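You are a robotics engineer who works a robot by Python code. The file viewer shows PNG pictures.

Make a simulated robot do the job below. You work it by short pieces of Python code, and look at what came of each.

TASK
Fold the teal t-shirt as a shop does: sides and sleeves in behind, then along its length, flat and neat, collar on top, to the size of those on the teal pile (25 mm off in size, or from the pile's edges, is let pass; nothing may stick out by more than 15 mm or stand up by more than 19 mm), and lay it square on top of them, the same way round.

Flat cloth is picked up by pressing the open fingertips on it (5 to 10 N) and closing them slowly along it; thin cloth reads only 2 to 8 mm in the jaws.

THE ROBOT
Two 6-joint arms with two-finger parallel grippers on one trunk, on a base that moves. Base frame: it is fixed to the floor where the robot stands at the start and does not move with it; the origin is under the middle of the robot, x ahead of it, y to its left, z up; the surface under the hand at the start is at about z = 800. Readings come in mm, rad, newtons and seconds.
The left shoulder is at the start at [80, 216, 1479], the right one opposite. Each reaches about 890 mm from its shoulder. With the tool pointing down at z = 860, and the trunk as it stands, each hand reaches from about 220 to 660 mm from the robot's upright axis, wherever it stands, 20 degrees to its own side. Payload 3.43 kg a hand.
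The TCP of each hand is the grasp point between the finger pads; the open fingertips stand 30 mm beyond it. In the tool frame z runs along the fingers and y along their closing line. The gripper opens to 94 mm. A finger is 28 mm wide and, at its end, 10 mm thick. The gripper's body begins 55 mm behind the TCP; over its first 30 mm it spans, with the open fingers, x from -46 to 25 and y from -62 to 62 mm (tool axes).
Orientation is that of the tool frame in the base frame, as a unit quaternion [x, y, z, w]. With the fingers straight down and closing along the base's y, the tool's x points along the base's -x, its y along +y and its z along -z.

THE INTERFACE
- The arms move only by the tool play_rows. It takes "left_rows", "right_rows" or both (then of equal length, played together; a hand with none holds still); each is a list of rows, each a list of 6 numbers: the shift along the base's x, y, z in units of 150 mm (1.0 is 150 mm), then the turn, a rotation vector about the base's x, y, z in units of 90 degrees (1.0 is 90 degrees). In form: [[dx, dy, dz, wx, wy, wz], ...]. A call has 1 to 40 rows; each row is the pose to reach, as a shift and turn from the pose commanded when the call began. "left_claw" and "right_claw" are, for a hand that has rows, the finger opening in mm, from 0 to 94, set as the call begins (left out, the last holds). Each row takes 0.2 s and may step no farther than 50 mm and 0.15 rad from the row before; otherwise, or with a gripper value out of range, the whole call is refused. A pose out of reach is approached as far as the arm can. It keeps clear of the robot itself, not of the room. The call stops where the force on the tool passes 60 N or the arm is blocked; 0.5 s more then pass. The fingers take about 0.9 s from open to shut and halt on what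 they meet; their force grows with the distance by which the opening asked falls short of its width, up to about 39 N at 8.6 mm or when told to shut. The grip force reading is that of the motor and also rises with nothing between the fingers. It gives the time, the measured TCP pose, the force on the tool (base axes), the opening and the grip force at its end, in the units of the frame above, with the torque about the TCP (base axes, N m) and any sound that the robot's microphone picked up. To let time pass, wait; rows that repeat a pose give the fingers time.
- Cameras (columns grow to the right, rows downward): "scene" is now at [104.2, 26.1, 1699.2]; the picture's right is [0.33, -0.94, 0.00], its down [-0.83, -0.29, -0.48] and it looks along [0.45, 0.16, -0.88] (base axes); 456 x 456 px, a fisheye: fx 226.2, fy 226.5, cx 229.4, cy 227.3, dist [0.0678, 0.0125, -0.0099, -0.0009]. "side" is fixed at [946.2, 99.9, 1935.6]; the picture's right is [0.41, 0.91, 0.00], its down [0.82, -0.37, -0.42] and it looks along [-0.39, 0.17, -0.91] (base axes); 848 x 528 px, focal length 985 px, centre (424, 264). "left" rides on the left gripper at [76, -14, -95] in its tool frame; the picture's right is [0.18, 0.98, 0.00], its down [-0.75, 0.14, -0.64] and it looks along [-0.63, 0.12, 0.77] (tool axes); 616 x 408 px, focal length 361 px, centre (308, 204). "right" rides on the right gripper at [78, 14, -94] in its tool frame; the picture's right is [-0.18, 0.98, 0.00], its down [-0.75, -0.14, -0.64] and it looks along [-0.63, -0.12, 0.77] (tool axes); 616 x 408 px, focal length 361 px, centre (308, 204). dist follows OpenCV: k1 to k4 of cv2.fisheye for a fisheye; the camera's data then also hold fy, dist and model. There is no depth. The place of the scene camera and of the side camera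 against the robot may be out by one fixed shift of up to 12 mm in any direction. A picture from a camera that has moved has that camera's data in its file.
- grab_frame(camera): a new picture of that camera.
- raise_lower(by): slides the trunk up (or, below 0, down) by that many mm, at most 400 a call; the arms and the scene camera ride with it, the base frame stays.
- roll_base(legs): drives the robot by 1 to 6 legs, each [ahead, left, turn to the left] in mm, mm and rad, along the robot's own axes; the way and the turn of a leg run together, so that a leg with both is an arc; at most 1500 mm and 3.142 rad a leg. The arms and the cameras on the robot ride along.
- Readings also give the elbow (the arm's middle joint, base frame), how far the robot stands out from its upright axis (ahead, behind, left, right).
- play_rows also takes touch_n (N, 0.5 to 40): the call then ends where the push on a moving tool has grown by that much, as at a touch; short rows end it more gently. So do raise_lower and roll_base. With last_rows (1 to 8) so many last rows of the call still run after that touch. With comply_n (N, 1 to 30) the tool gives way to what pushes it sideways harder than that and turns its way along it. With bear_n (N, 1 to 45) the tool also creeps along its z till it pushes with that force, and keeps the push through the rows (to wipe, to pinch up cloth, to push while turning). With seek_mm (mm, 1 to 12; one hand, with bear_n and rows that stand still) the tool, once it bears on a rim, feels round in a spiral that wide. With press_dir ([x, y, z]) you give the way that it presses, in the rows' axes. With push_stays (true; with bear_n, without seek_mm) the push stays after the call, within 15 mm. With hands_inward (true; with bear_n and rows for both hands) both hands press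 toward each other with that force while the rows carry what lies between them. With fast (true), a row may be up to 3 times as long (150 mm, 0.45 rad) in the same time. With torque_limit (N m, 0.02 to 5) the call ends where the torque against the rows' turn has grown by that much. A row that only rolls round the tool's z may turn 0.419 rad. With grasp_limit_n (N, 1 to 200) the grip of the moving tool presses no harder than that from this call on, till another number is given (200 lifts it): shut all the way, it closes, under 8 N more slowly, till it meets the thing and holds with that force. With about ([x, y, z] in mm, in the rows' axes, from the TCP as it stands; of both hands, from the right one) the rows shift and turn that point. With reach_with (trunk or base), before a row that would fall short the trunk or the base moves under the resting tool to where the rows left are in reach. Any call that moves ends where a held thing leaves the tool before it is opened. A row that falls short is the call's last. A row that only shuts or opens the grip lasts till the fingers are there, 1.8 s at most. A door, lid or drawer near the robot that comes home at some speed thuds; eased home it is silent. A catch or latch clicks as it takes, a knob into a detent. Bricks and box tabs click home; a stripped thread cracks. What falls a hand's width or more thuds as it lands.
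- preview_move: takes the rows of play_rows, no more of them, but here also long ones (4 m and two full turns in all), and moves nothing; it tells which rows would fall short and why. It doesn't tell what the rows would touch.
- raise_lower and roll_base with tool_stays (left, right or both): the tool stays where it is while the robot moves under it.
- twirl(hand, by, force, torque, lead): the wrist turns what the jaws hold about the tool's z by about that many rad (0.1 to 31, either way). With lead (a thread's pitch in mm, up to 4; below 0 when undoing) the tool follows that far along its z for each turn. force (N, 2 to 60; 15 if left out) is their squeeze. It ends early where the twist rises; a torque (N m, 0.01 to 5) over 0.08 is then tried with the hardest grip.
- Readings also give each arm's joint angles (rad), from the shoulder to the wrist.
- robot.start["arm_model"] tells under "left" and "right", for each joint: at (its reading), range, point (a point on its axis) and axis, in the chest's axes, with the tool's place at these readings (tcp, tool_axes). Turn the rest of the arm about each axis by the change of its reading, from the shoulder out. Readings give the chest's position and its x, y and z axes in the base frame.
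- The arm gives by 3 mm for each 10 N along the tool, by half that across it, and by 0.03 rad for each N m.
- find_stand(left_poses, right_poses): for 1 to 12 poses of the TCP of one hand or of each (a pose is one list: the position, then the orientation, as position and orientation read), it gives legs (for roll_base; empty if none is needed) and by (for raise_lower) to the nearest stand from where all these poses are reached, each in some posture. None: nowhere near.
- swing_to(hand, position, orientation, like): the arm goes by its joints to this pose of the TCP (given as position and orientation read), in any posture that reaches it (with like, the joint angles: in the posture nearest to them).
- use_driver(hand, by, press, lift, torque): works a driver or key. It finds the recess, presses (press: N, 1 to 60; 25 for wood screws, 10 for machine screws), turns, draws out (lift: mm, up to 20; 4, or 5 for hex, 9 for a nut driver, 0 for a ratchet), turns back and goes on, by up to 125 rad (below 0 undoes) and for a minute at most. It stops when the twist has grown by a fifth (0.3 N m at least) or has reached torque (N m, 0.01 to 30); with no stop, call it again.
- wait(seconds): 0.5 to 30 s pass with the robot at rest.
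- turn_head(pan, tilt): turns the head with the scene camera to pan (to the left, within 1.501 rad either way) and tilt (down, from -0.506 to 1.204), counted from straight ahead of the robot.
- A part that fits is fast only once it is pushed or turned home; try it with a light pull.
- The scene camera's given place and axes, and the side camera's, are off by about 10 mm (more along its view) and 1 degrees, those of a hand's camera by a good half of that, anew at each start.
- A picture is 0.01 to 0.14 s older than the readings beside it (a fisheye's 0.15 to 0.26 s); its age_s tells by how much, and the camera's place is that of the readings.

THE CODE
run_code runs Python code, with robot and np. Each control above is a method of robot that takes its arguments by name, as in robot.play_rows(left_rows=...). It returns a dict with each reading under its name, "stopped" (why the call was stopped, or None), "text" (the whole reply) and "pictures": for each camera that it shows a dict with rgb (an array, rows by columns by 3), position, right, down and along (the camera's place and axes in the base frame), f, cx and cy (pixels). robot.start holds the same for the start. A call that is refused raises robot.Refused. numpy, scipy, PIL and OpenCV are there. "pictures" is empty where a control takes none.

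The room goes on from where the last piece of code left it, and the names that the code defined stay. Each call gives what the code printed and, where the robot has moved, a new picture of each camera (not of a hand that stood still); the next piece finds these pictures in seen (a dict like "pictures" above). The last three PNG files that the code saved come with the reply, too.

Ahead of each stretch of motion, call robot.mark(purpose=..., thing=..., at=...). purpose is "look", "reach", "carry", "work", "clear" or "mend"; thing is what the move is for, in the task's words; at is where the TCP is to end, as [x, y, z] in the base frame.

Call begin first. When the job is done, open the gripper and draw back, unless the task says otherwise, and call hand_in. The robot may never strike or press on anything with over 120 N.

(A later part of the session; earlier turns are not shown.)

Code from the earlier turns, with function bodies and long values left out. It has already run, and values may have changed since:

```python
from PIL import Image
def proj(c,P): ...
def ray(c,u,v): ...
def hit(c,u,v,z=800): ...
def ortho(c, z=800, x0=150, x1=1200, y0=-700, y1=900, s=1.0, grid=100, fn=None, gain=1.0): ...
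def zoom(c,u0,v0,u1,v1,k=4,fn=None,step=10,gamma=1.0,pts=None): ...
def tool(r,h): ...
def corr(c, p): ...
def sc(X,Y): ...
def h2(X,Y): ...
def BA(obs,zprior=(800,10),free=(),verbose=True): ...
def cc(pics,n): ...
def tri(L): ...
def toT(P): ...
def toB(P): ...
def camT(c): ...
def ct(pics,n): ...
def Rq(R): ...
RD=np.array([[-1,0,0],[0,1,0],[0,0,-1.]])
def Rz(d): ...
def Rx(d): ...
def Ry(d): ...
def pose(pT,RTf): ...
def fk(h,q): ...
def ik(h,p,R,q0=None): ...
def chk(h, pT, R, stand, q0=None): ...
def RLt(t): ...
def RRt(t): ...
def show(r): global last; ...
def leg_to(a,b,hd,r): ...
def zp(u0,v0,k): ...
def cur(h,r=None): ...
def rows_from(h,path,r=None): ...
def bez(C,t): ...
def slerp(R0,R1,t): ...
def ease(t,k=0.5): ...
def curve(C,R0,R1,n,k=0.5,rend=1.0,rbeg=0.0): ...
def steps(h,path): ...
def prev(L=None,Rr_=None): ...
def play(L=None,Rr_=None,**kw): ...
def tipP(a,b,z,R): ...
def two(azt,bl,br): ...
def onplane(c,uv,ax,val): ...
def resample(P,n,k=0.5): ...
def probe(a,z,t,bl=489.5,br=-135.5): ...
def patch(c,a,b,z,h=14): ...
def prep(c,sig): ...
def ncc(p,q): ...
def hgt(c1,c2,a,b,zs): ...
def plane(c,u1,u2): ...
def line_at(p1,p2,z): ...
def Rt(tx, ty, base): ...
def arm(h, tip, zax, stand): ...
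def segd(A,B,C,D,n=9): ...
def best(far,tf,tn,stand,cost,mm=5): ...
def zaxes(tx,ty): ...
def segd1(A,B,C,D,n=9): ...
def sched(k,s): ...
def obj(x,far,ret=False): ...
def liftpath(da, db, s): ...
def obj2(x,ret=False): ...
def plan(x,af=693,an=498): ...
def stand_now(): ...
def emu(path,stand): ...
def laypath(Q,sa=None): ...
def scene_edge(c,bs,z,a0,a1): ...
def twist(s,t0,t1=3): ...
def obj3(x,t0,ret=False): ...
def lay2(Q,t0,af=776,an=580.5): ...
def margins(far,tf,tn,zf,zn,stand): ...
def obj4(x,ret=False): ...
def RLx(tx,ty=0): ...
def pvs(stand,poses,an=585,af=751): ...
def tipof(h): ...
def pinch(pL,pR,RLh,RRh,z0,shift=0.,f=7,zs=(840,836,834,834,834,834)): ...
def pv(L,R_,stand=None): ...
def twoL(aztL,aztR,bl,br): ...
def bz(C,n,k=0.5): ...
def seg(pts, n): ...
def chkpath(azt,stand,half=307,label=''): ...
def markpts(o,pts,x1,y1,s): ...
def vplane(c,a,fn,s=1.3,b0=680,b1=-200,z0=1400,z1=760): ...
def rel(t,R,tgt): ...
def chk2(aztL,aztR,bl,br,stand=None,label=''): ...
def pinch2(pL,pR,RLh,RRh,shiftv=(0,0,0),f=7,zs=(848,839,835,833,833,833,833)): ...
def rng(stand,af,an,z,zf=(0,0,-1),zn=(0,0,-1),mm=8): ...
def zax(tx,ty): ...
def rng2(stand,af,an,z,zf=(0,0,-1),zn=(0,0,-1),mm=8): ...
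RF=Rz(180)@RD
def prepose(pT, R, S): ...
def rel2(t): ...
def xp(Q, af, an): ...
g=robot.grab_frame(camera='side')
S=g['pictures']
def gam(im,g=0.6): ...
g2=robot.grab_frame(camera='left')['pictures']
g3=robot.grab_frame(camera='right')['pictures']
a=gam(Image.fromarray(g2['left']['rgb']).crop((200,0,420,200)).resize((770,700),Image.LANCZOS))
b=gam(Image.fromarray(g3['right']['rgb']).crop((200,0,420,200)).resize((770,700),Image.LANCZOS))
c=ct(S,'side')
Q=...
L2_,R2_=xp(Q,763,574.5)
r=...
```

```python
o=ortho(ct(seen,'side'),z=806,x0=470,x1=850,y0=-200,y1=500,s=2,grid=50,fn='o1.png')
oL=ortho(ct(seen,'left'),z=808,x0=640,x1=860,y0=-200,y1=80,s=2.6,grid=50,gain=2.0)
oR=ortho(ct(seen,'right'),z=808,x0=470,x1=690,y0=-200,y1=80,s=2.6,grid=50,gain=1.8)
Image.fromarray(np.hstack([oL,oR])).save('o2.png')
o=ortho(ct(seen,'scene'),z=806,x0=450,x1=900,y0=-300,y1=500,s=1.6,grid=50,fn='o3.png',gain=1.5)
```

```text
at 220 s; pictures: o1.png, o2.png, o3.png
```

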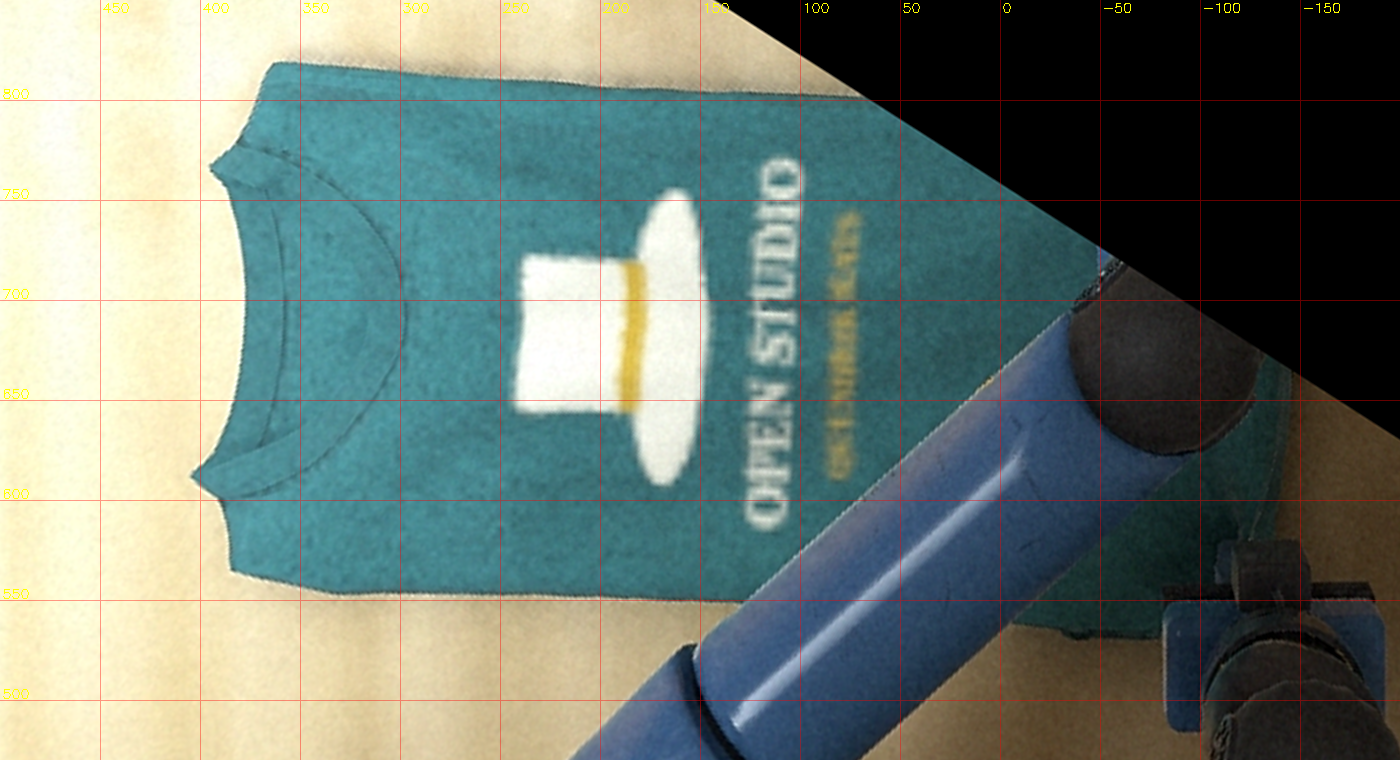

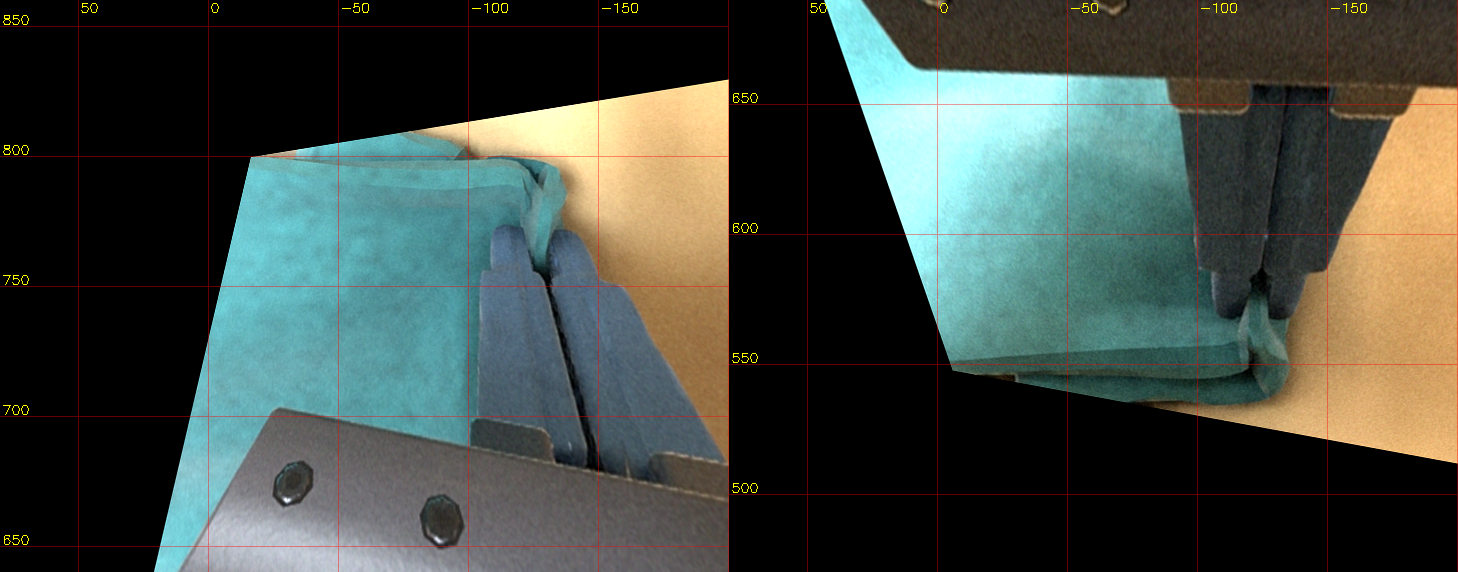

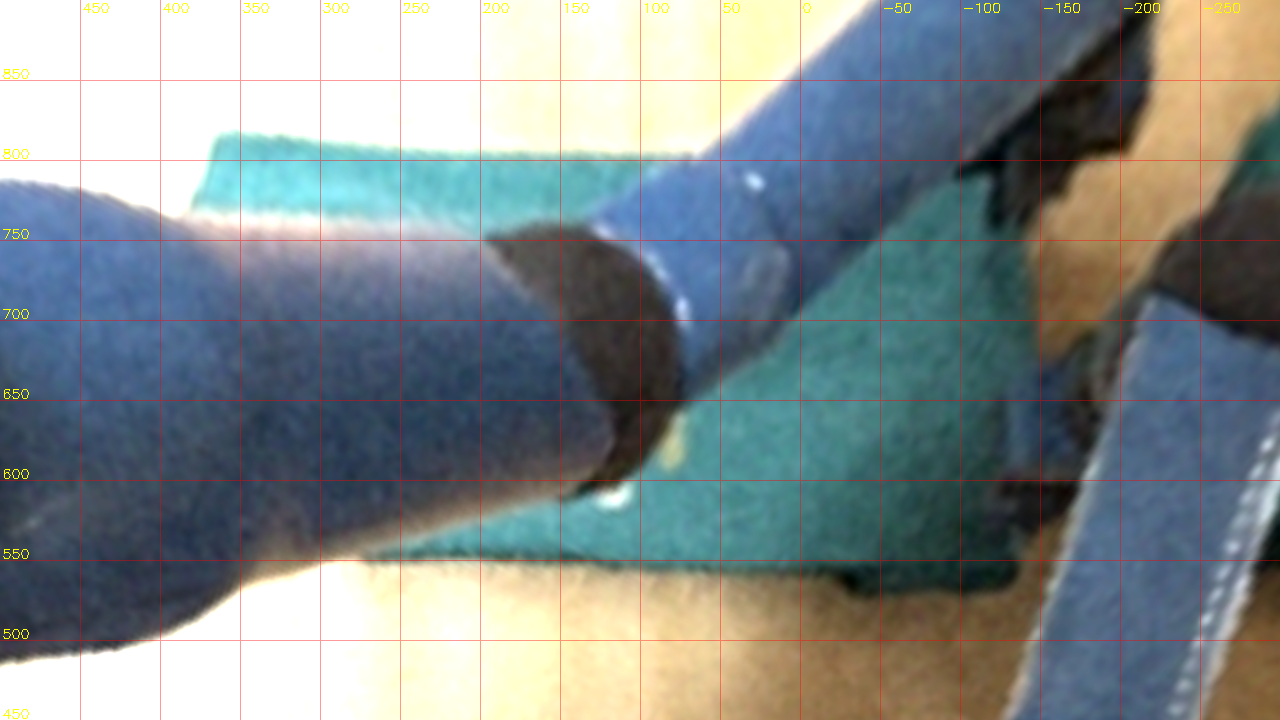

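```python
pl,Rl=cur('left'); pr,Rr=cur('right')
RFy=Rz(-2.5)@RF; RDy=Rz(-2.5)@RD
def hop(p,R,tg,R2):
    return [(p+[0,-1,0],R),(p+[0,-4,2],R)]+curve([p+[0,-4,2],p+[0,-12,65],np.array(tg)+[0,-30,45],np.array(tg,float)],R,R2,9,k=0.4)
L=hop(pl,Rl,(762,34.5,872),RFy); R_=hop(pr,Rr,(584,42.5,872),RDy)
print(steps('left',L),steps('right',R_))
r=pv(L,R_)
if 'every row' in r['text']:
    robot.mark(purpose='reach',thing='teal t-shirt (length fold line)',at=list(map(float,toB([762,34.5,872]))))
    r=play(L[:6],R_[:6],left_claw=40,right_claw=40)
```

```text
[28.447  0.027] [31.462  0.006]
every row is in reach
t 221.8 stopped None
left T [761.3 -70.7 901.7] zax [ 0.06 -0.11 -0.99] F [ 1.4  0.1 -1.9] gap 40.4 grip 0.0 q [0.007, 0.555, 0.0, 1.206, 0.04, -1.639, -2.361]
right T [578.2 -72.5 902.6] zax [-0.    0.02 -1.  ] F [-1.4 -1.1 -2.2] gap 40.0 grip 0.0 q [-0.585, 0.518, 0.0, 1.276, 0.019, -1.798, -0.178]
base T [156.7 243.2] head -45.47 chest z 1370.0
at 222 s; pictures: scene, right, left, side
```

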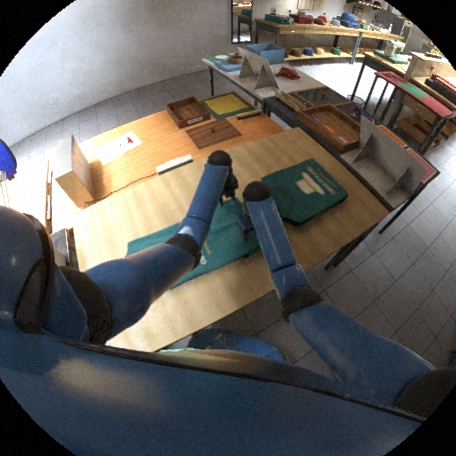

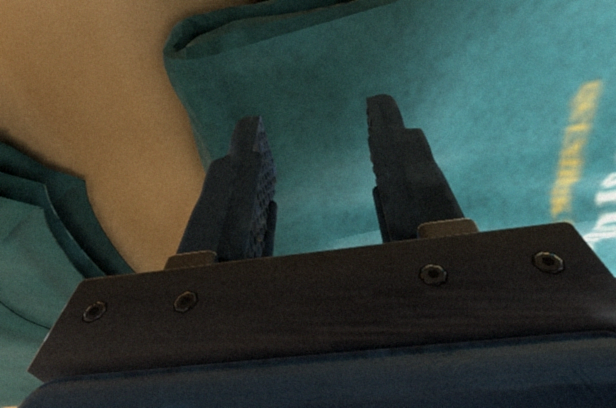

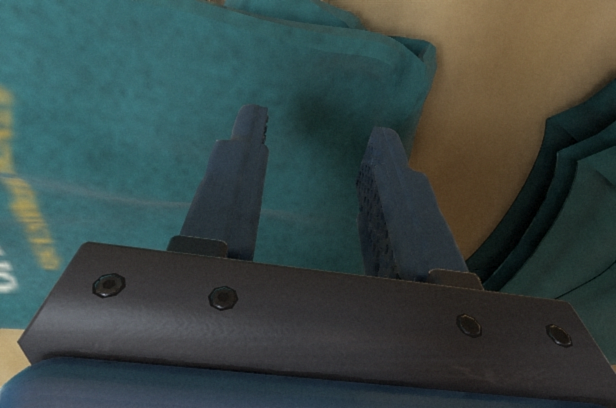

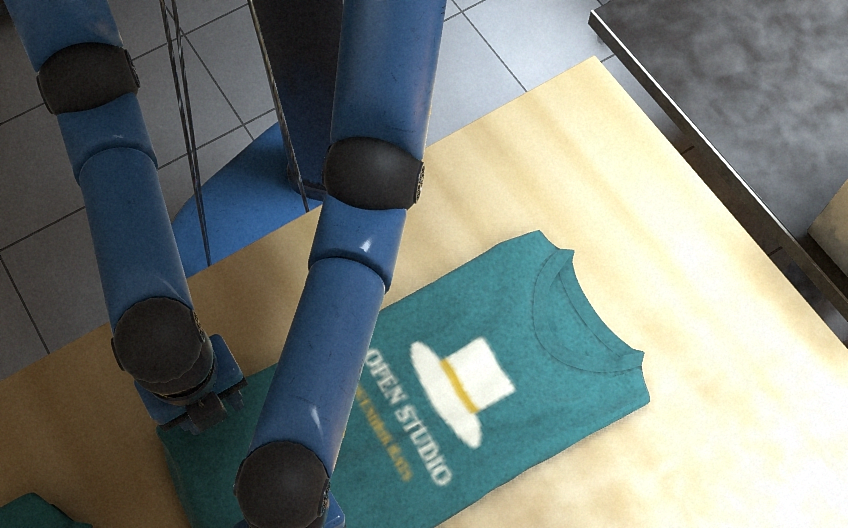

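```python
oL=ortho(ct(seen,'left'),z=806,x0=640,x1=860,y0=-200,y1=80,s=2.6,grid=50,gain=2.2)
oR=ortho(ct(seen,'right'),z=806,x0=470,x1=690,y0=-200,y1=80,s=2.6,grid=50,gain=1.9)
Image.fromarray(np.hstack([oL,oR])).save('o2.png')
a=gam(Image.fromarray(seen['left']['rgb']).crop((170,0,470,120)).resize((1500,600),Image.LANCZOS),0.55); b=gam(Image.fromarray(seen['right']['rgb']).crop((140,0,440,120)).resize((1500,600),Image.LANCZOS),0.55)
Image.fromarray(np.vstack([np.array(a),np.array(b)])).save('o1.png')
o=ortho(ct(seen,'scene'),z=806,x0=450,x1=900,y0=-300,y1=500,s=1.6,grid=50,fn='o3.png',gain=1.5)
```

```text
at 222 s; pictures: o2.png, o1.png, o3.png
```

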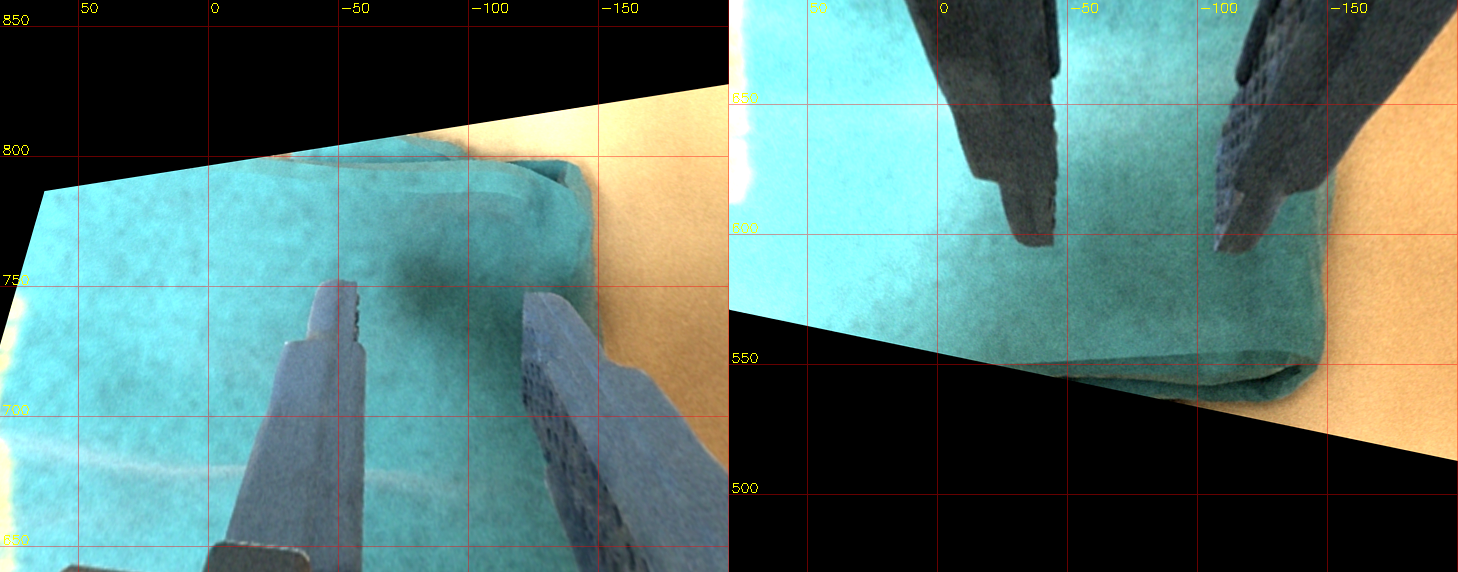

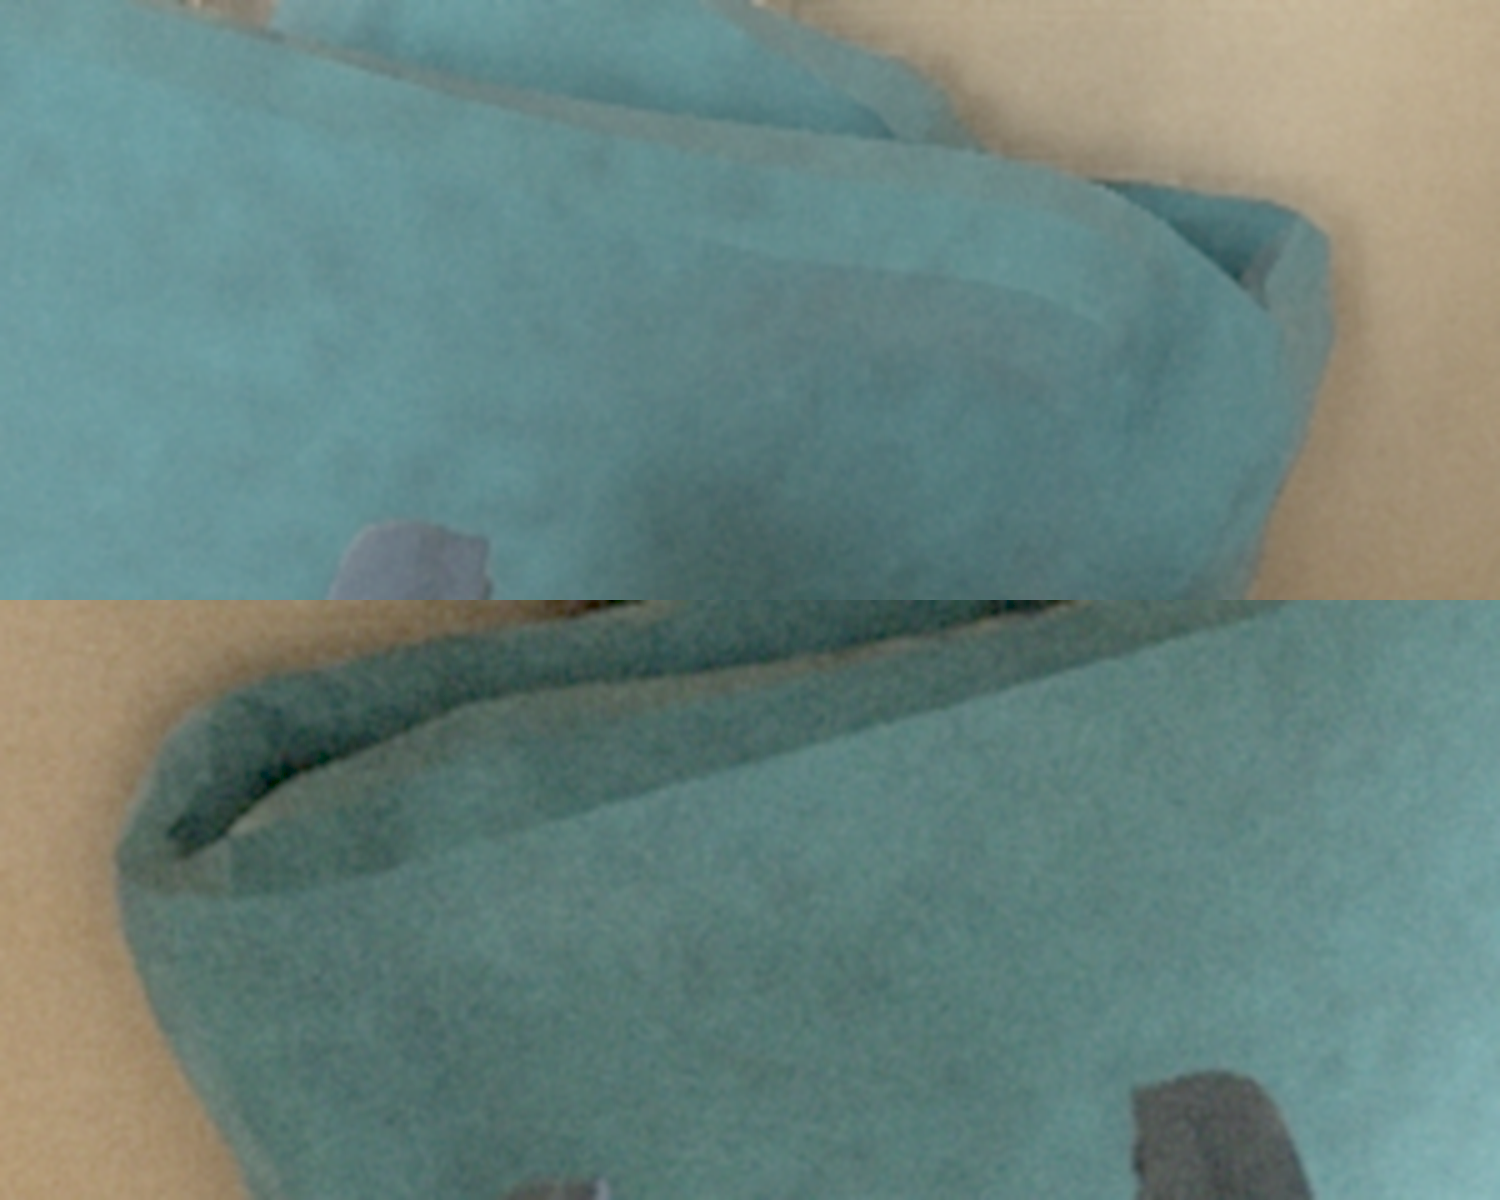

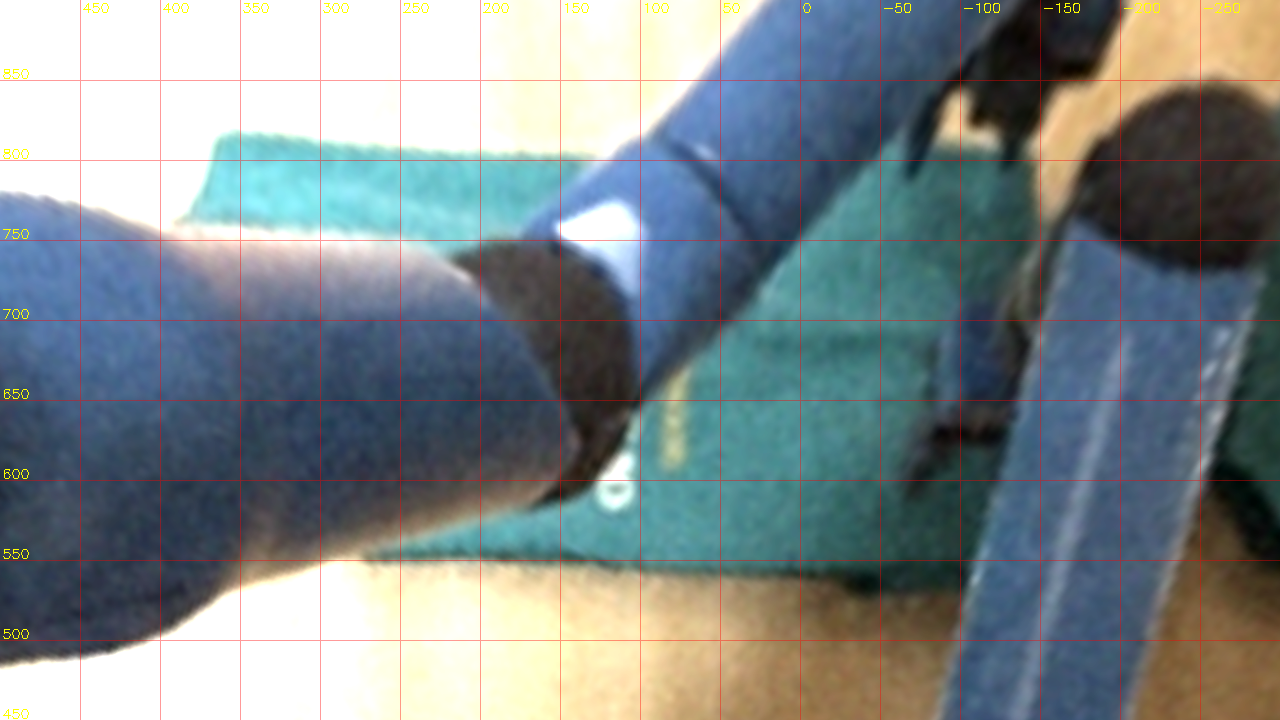

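```python
robot.mark(purpose='reach',thing='teal t-shirt (length fold line)',at=list(map(float,toB([762,35,836]))))
r=play(L[6:],R_[6:],left_claw=60,right_claw=60)
```

```text
t 223.3 stopped None
left T [761.7  34.7 872.2] zax [ 0. -0. -1.] F [ 1.5 -0.2 -0.5] gap 60.4 grip 0.2 q [0.141, 0.407, 0.0, 1.361, 0.002, -1.763, -2.534]
right T [583.9  42.7 872.3] zax [ 0.  0. -1.] F [ 0.3 -0.9 -1.6] gap 60.1 grip 0.0 q [-0.81, 0.492, 0.0, 1.222, 0.002, -1.712, 0.061]
base T [156.7 243.1] head -45.47 chest z 1370.1
at 223 s; pictures: scene, right, left, side
```

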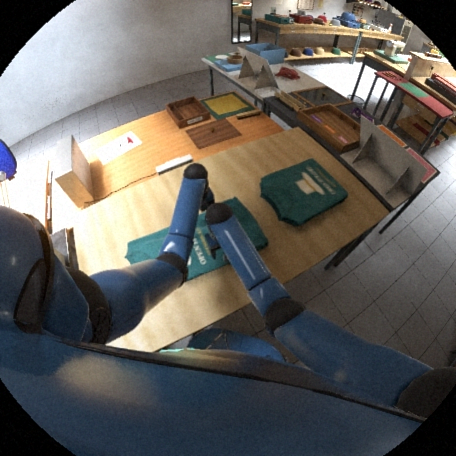

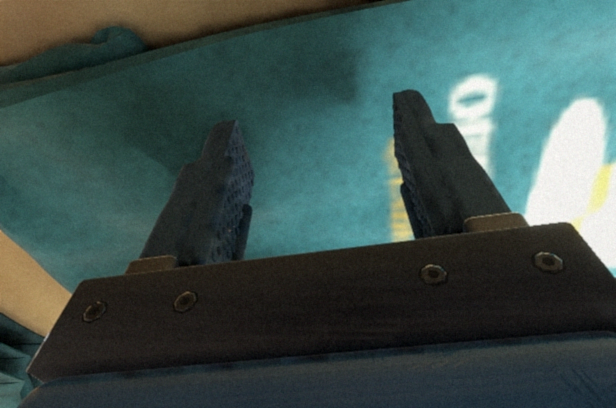

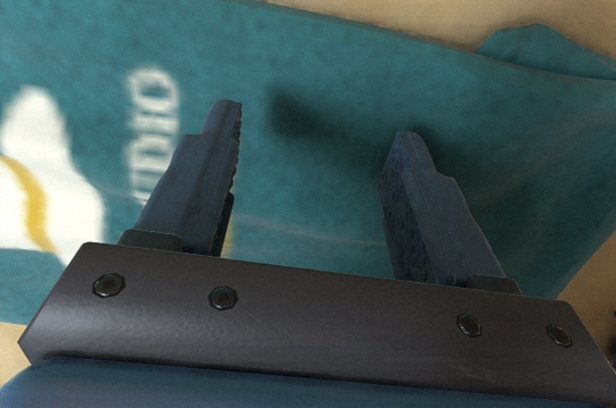

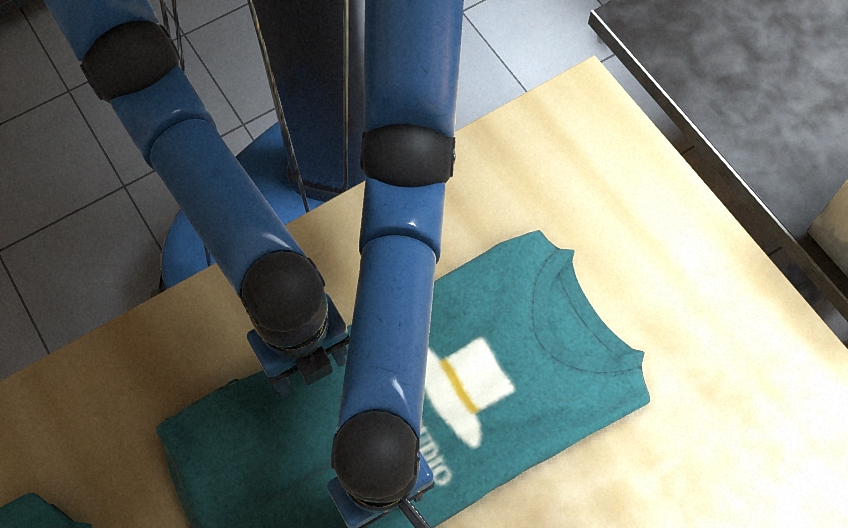

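```python
oL=ortho(ct(seen,'left'),z=807,x0=640,x1=860,y0=-120,y1=160,s=2.6,grid=50,gain=1.8)
oL=markpts(oL,[(762,34.5),(763,64.5),(761,4.5)],860,160,2.6)
oR=ortho(ct(seen,'right'),z=807,x0=470,x1=690,y0=-120,y1=160,s=2.6,grid=50,gain=1.5)
oR=markpts(oR,[(584,42.5),(585,72.5),(583,12.5)],690,160,2.6)
Image.fromarray(np.hstack([oL,oR])).save('o2.png')
o=ortho(ct(seen,'scene'),z=806,x0=450,x1=900,y0=-300,y1=500,s=1.6,grid=50,fn='o3.png',gain=1.5)
```

```text
at 223 s; pictures: o2.png, o3.png
```

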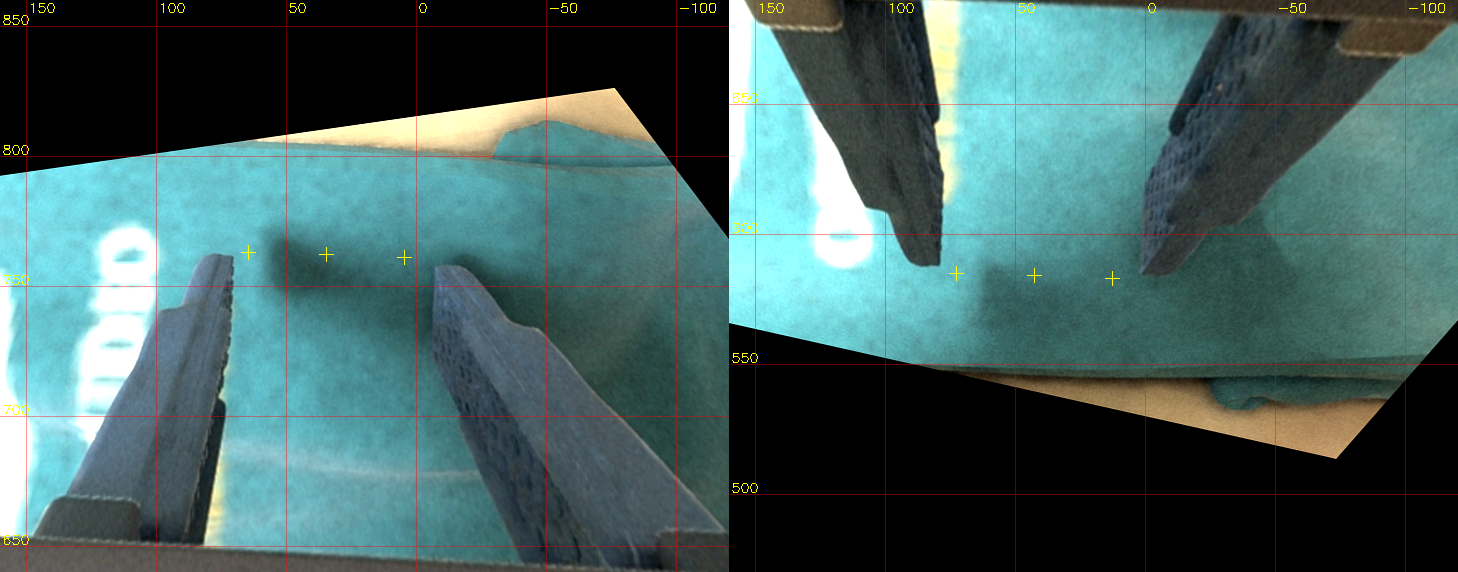

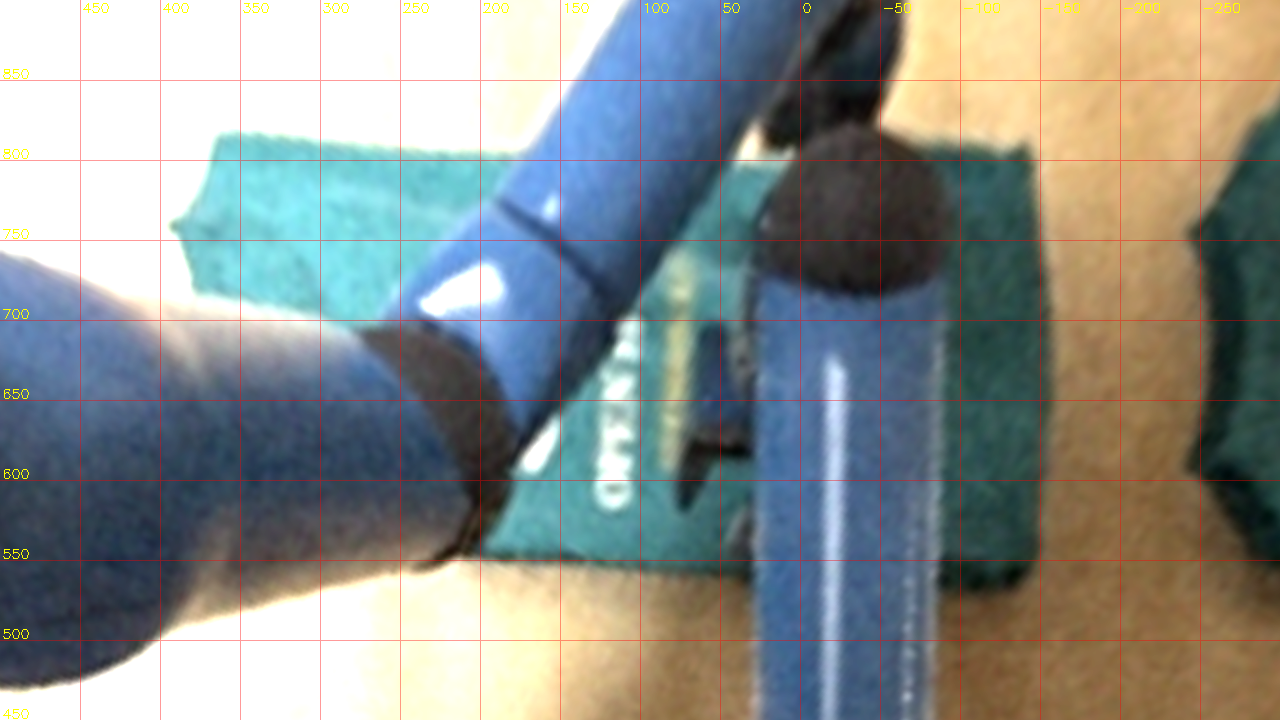

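```python
robot.mark(purpose='reach',thing='teal t-shirt (length fold line)',at=list(map(float,toB([764,35,835]))))
pinch2((764,35),(585,43),RFy,RDy,zs=(856,844,838,836,836,836,836))
```

```text
t 225.0 stopped None
left T [764.2  34.6 834.3] zax [-0. -0. -1.] F [0.3 0.1 5.9] gap 59.5 grip 0.6 q [0.147, 0.415, 0.0, 1.225, 0.003, -1.641, -2.546]
right T [585.8  43.1 834.3] zax [ 0.   -0.01 -1.  ] F [-1.2 -1.   8.4] gap 60.0 grip 0.1 q [-0.813, 0.51, 0.0, 1.075, -0.003, -1.583, 0.063]
base T [156.7 243.1] head -45.47 chest z 1369.9
t 229.2 stopped None
left T [763.8  34.6 834.2] zax [ 0. -0. -1.] F [0.9 0.5 7.2] gap 6.3 grip 28.9 q [0.145, 0.414, 0.0, 1.227, 0.002, -1.639, -2.539]
right T [585.7  44.1 834.5] zax [ 0.   -0.01 -1.  ] F [0.3 0.6 8. ] gap 7.3 grip 29.8 q [-0.815, 0.506, 0.0, 1.079, -0.005, -1.583, 0.068]
base T [156.7 243.1] head -45.47 chest z 1370.1
at 229 s; pictures: scene, right, left, side
```

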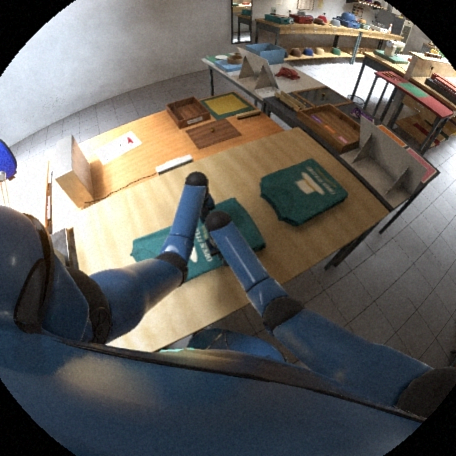

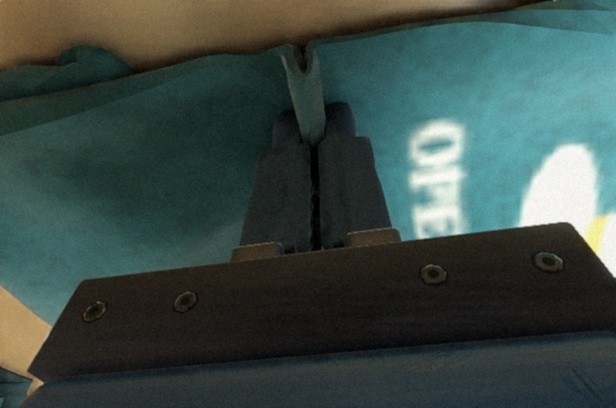

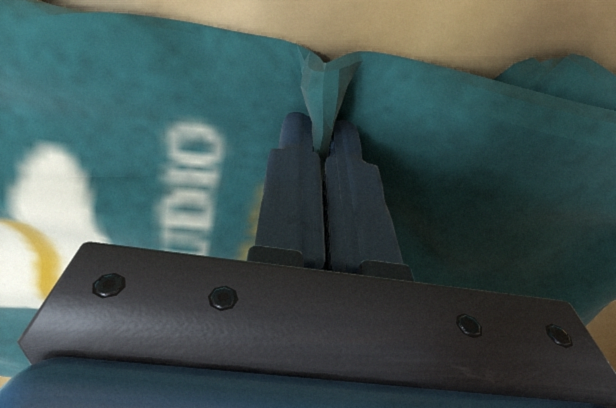

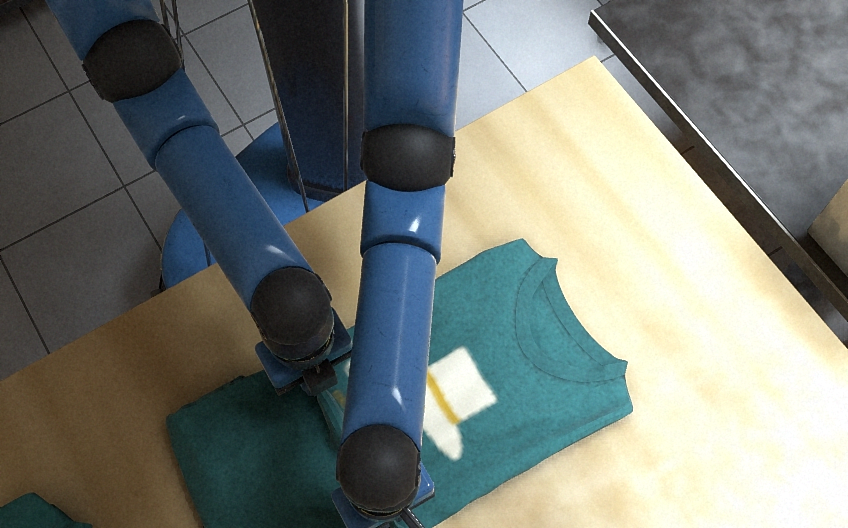

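```python
def arcpath(tyn,txf,tyf,n=12):
    A=[(39,804),(36,850),(19,893),(-8,929),(-42,956),(-72,970)]
    Q=resample([(b,z,i/5) for i,(b,z) in enumerate(A)],n,0.5)
    L=[];R_=[]
    for b,z,s in Q:
        w=min(1,s/0.6); t=np.clip((z-840)/130,0,1); Y=Rz(-2.5*(1-w))
        L.append(tipP(763.8+6.7*w,b-4.5*(1-w),z+1,Y@Rt(txf*t,tyf*t,RF))); R_.append(tipP(585.7-0.2*w,b+4.5*(1-w),z+1,Y@Rt(0,tyn*t,RD)))
    return L,R_
for prm in [(8,-10,6),(11,-10,6),(11,-13,6),(14,-13,6),(14,-15,8)]:
    L,R_=arcpath(*prm); print(prm,steps('left',L)); pv(L,R_)
```

```text
(8, -10, 6) [21.254  0.032]
every row is in reach
(11, -10, 6) [21.254  0.032]
every row is in reach
(11, -13, 6) [21.098  0.039]
every row is in reach
(14, -13, 6) [21.098  0.039]
every row is in reach
(14, -15, 8) [20.973  0.046]
every row is in reach
at 229 s; pictures: scene, side
```

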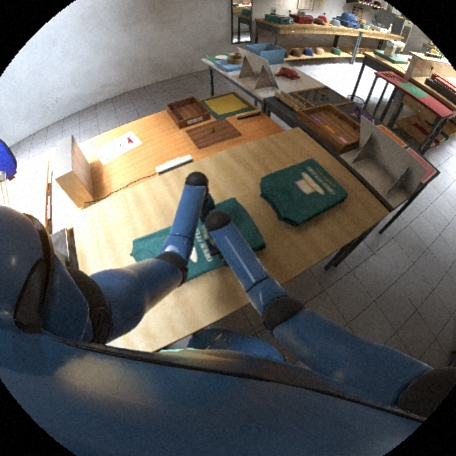

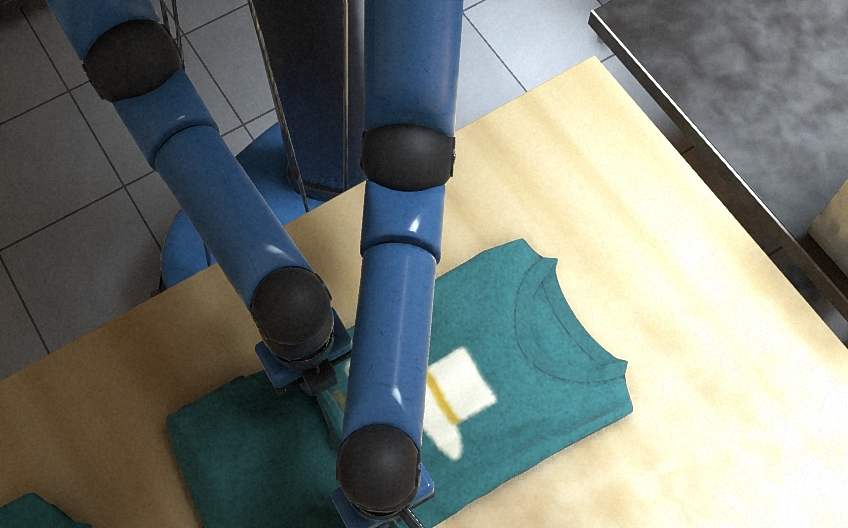

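```python
L,R_=arcpath(8,-10,6)
robot.mark(purpose='work',thing='teal t-shirt (fold along its length)',at=list(map(float,toB(L[-1][0]))))
r=play(L,R_,left_claw=0,right_claw=0,grasp_limit_n=200)
```

```text
t 232.2 stopped None
left T [767.5 -67.7 997.8] zax [ 0.1  -0.17 -0.98] F [ 0.9  0.3 -0.2] gap 6.1 grip 29.3 q [0.023, 0.581, 0.0, 1.461, 0.054, -1.854, -2.347]
right T [580.7 -72.6 996.2] zax [ 0.13  0.   -0.99] F [ 0.2 -0.2 -1.7] gap 7.3 grip 29.3 q [-0.581, 0.517, 0.0, 1.576, 0.033, -1.963, -0.199]
base T [156.7 243.1] head -45.47 chest z 1370.0
at 232 s; pictures: scene, right, left, side
```

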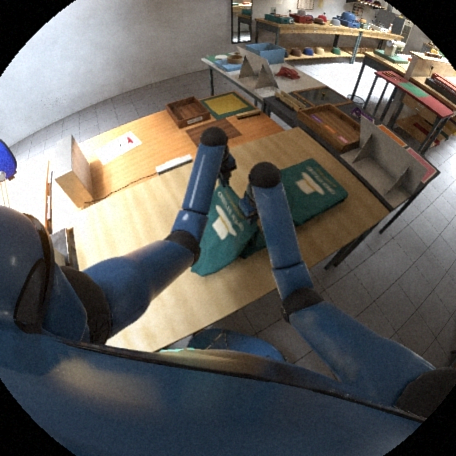

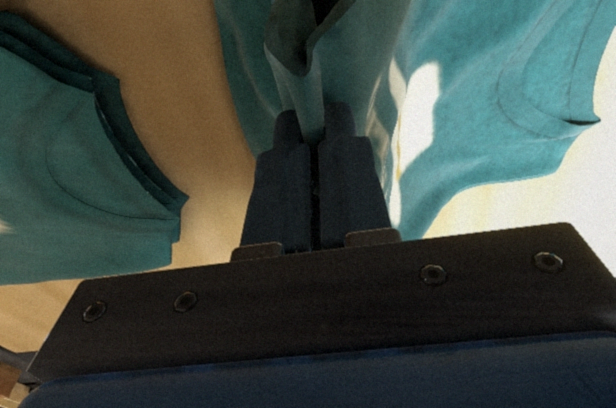

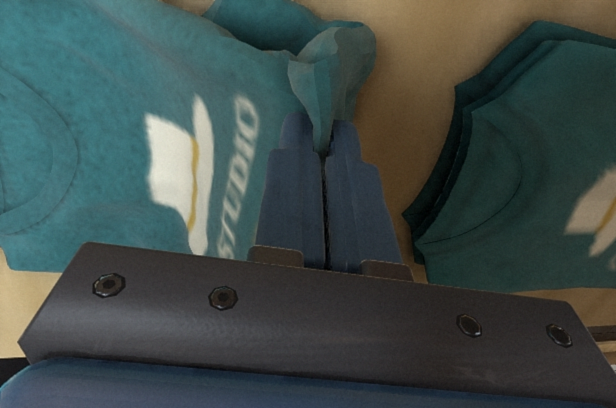

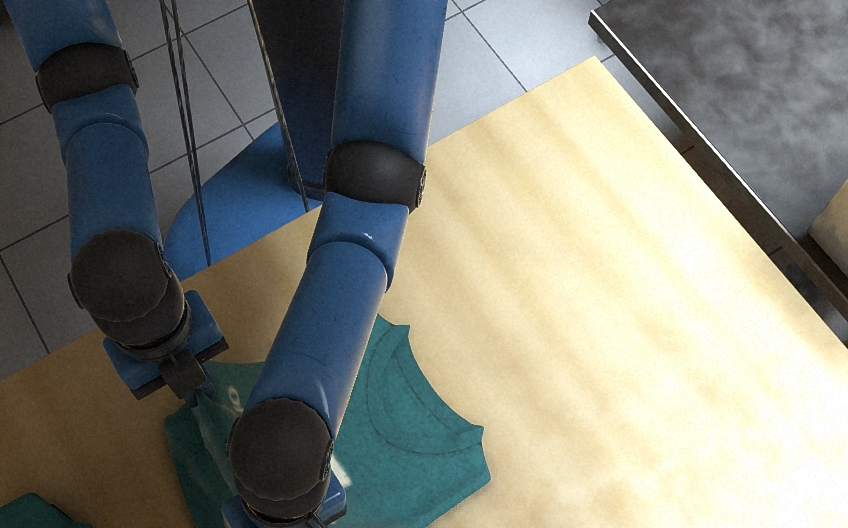

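```python
o=ortho(ct(seen,'side'),z=806,x0=470,x1=850,y0=-200,y1=300,s=2,grid=50,fn='o1.png',gain=1.3)
o=ortho(ct(seen,'scene'),z=806,x0=450,x1=900,y0=-300,y1=300,s=1.8,grid=50,fn='o3.png',gain=1.5)
```

```text
at 232 s; pictures: o1.png, o3.png
```

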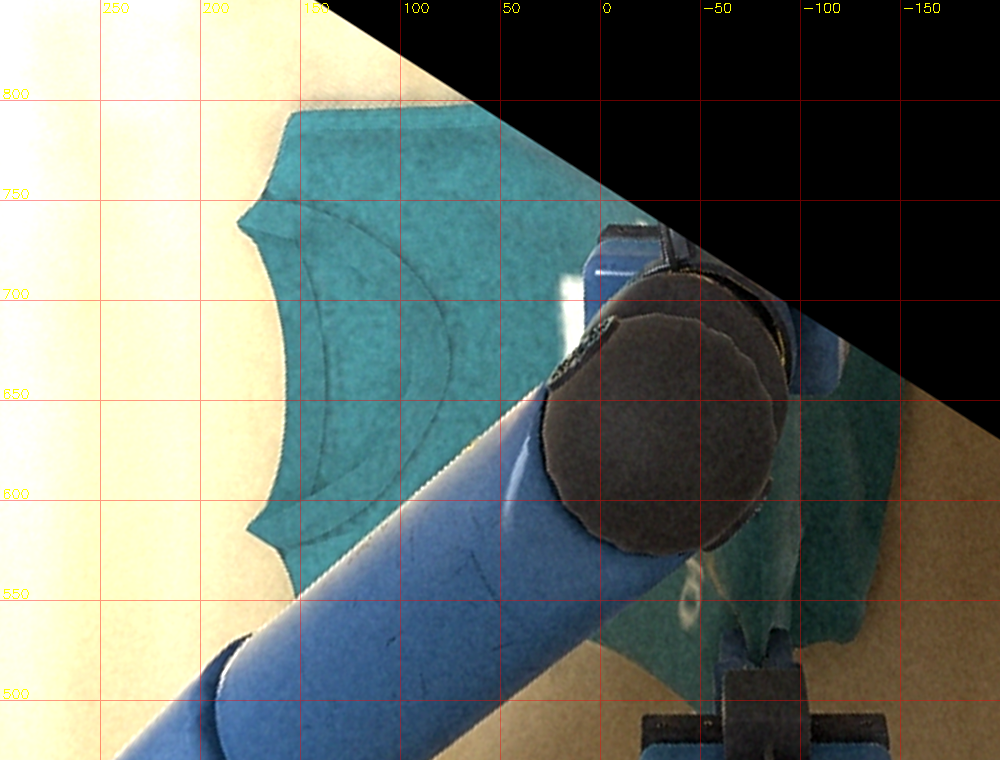

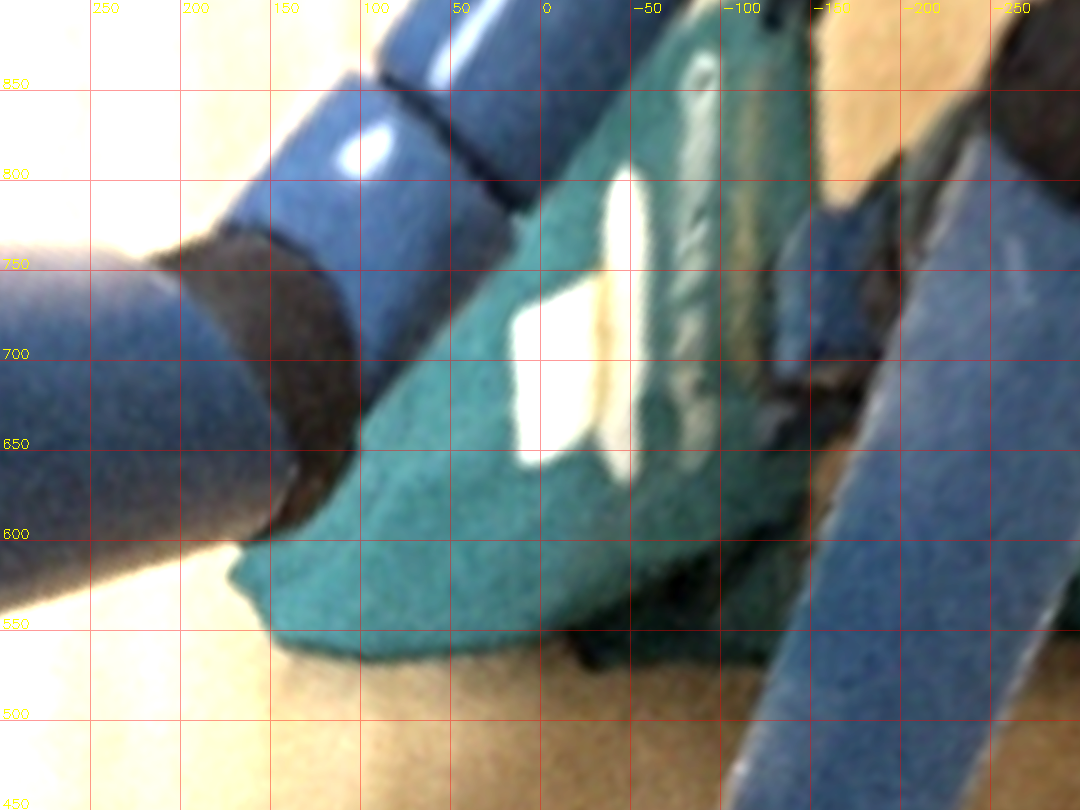

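```python
robot.mark(purpose='work',thing='teal t-shirt (fold along its length)',at=list(map(float,toB([770,-228,998]))))
r=robot.roll_base(legs=[leg_to(157,83,-45.4,last)]); show(r)
print(tipof('left'),tipof('right'))
```

```text
t 234.5 stopped None
left T [ 772.1 -225.7  997.3] zax [ 0.1  -0.17 -0.98] F [-1.6  1.9  0.8] gap 6.1 grip 28.7 q [0.023, 0.579, 0.0, 1.464, 0.054, -1.854, -2.349]
right T [ 585.4 -232.5  996.1] zax [ 0.13  0.   -0.99] F [-0.4 -0.6 -1.6] gap 7.3 grip 29.2 q [-0.579, 0.518, 0.0, 1.576, 0.031, -1.963, -0.201]
base T [159.9  83.4] head -45.18 chest z 1370.0
[ 775.124 -230.642  967.872] [ 589.401 -232.447  966.364]
at 235 s; pictures: scene, right, left, side
```

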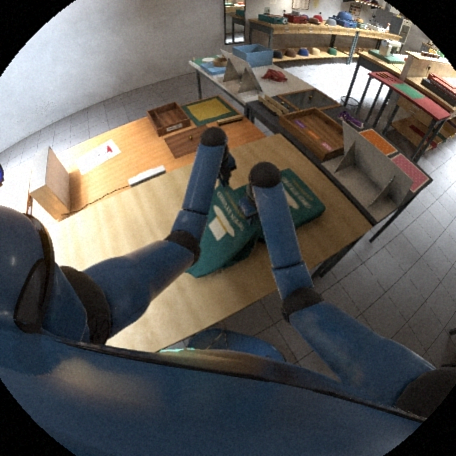

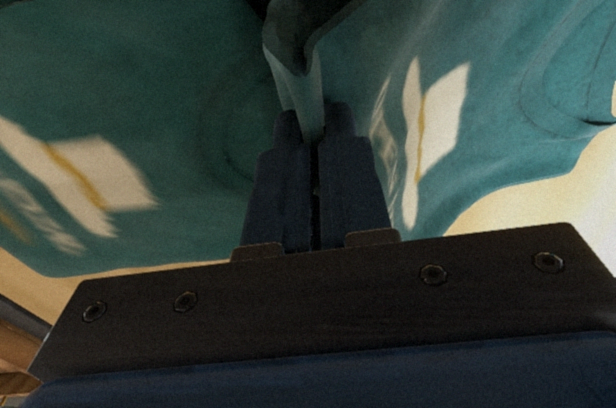

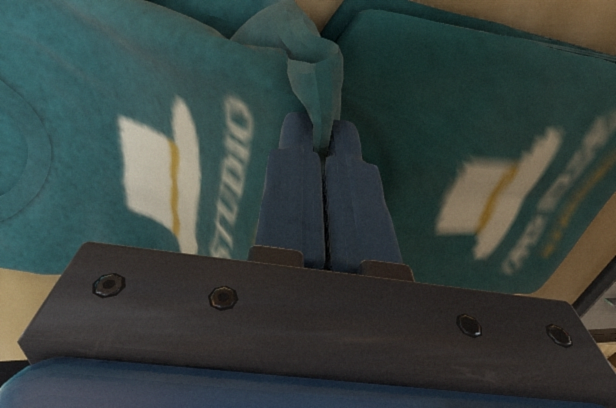

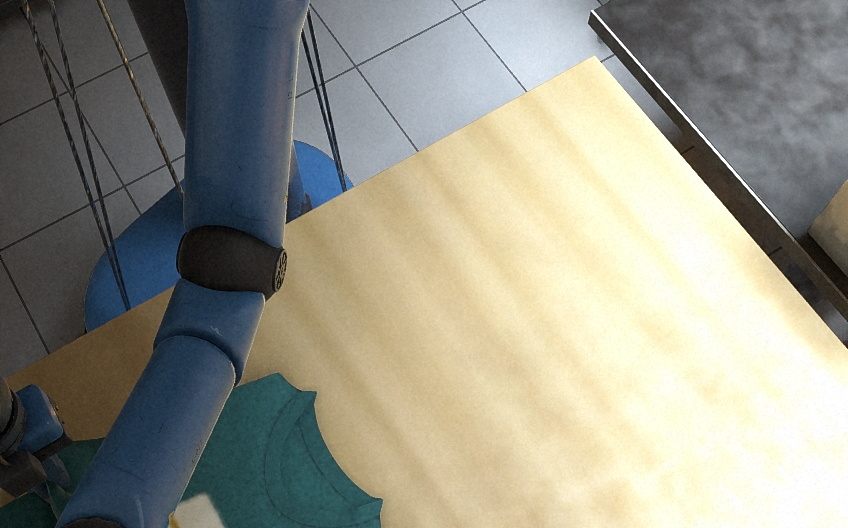

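```python
o=ortho(ct(seen,'side'),z=806,x0=470,x1=850,y0=-300,y1=200,s=2,grid=50,fn='o1.png',gain=1.6)
o=ortho(ct(seen,'scene'),z=806,x0=450,x1=900,y0=-400,y1=200,s=1.8,grid=50,fn='o3.png',gain=1.6)
```

```text
at 235 s; pictures: o1.png, o3.png
```

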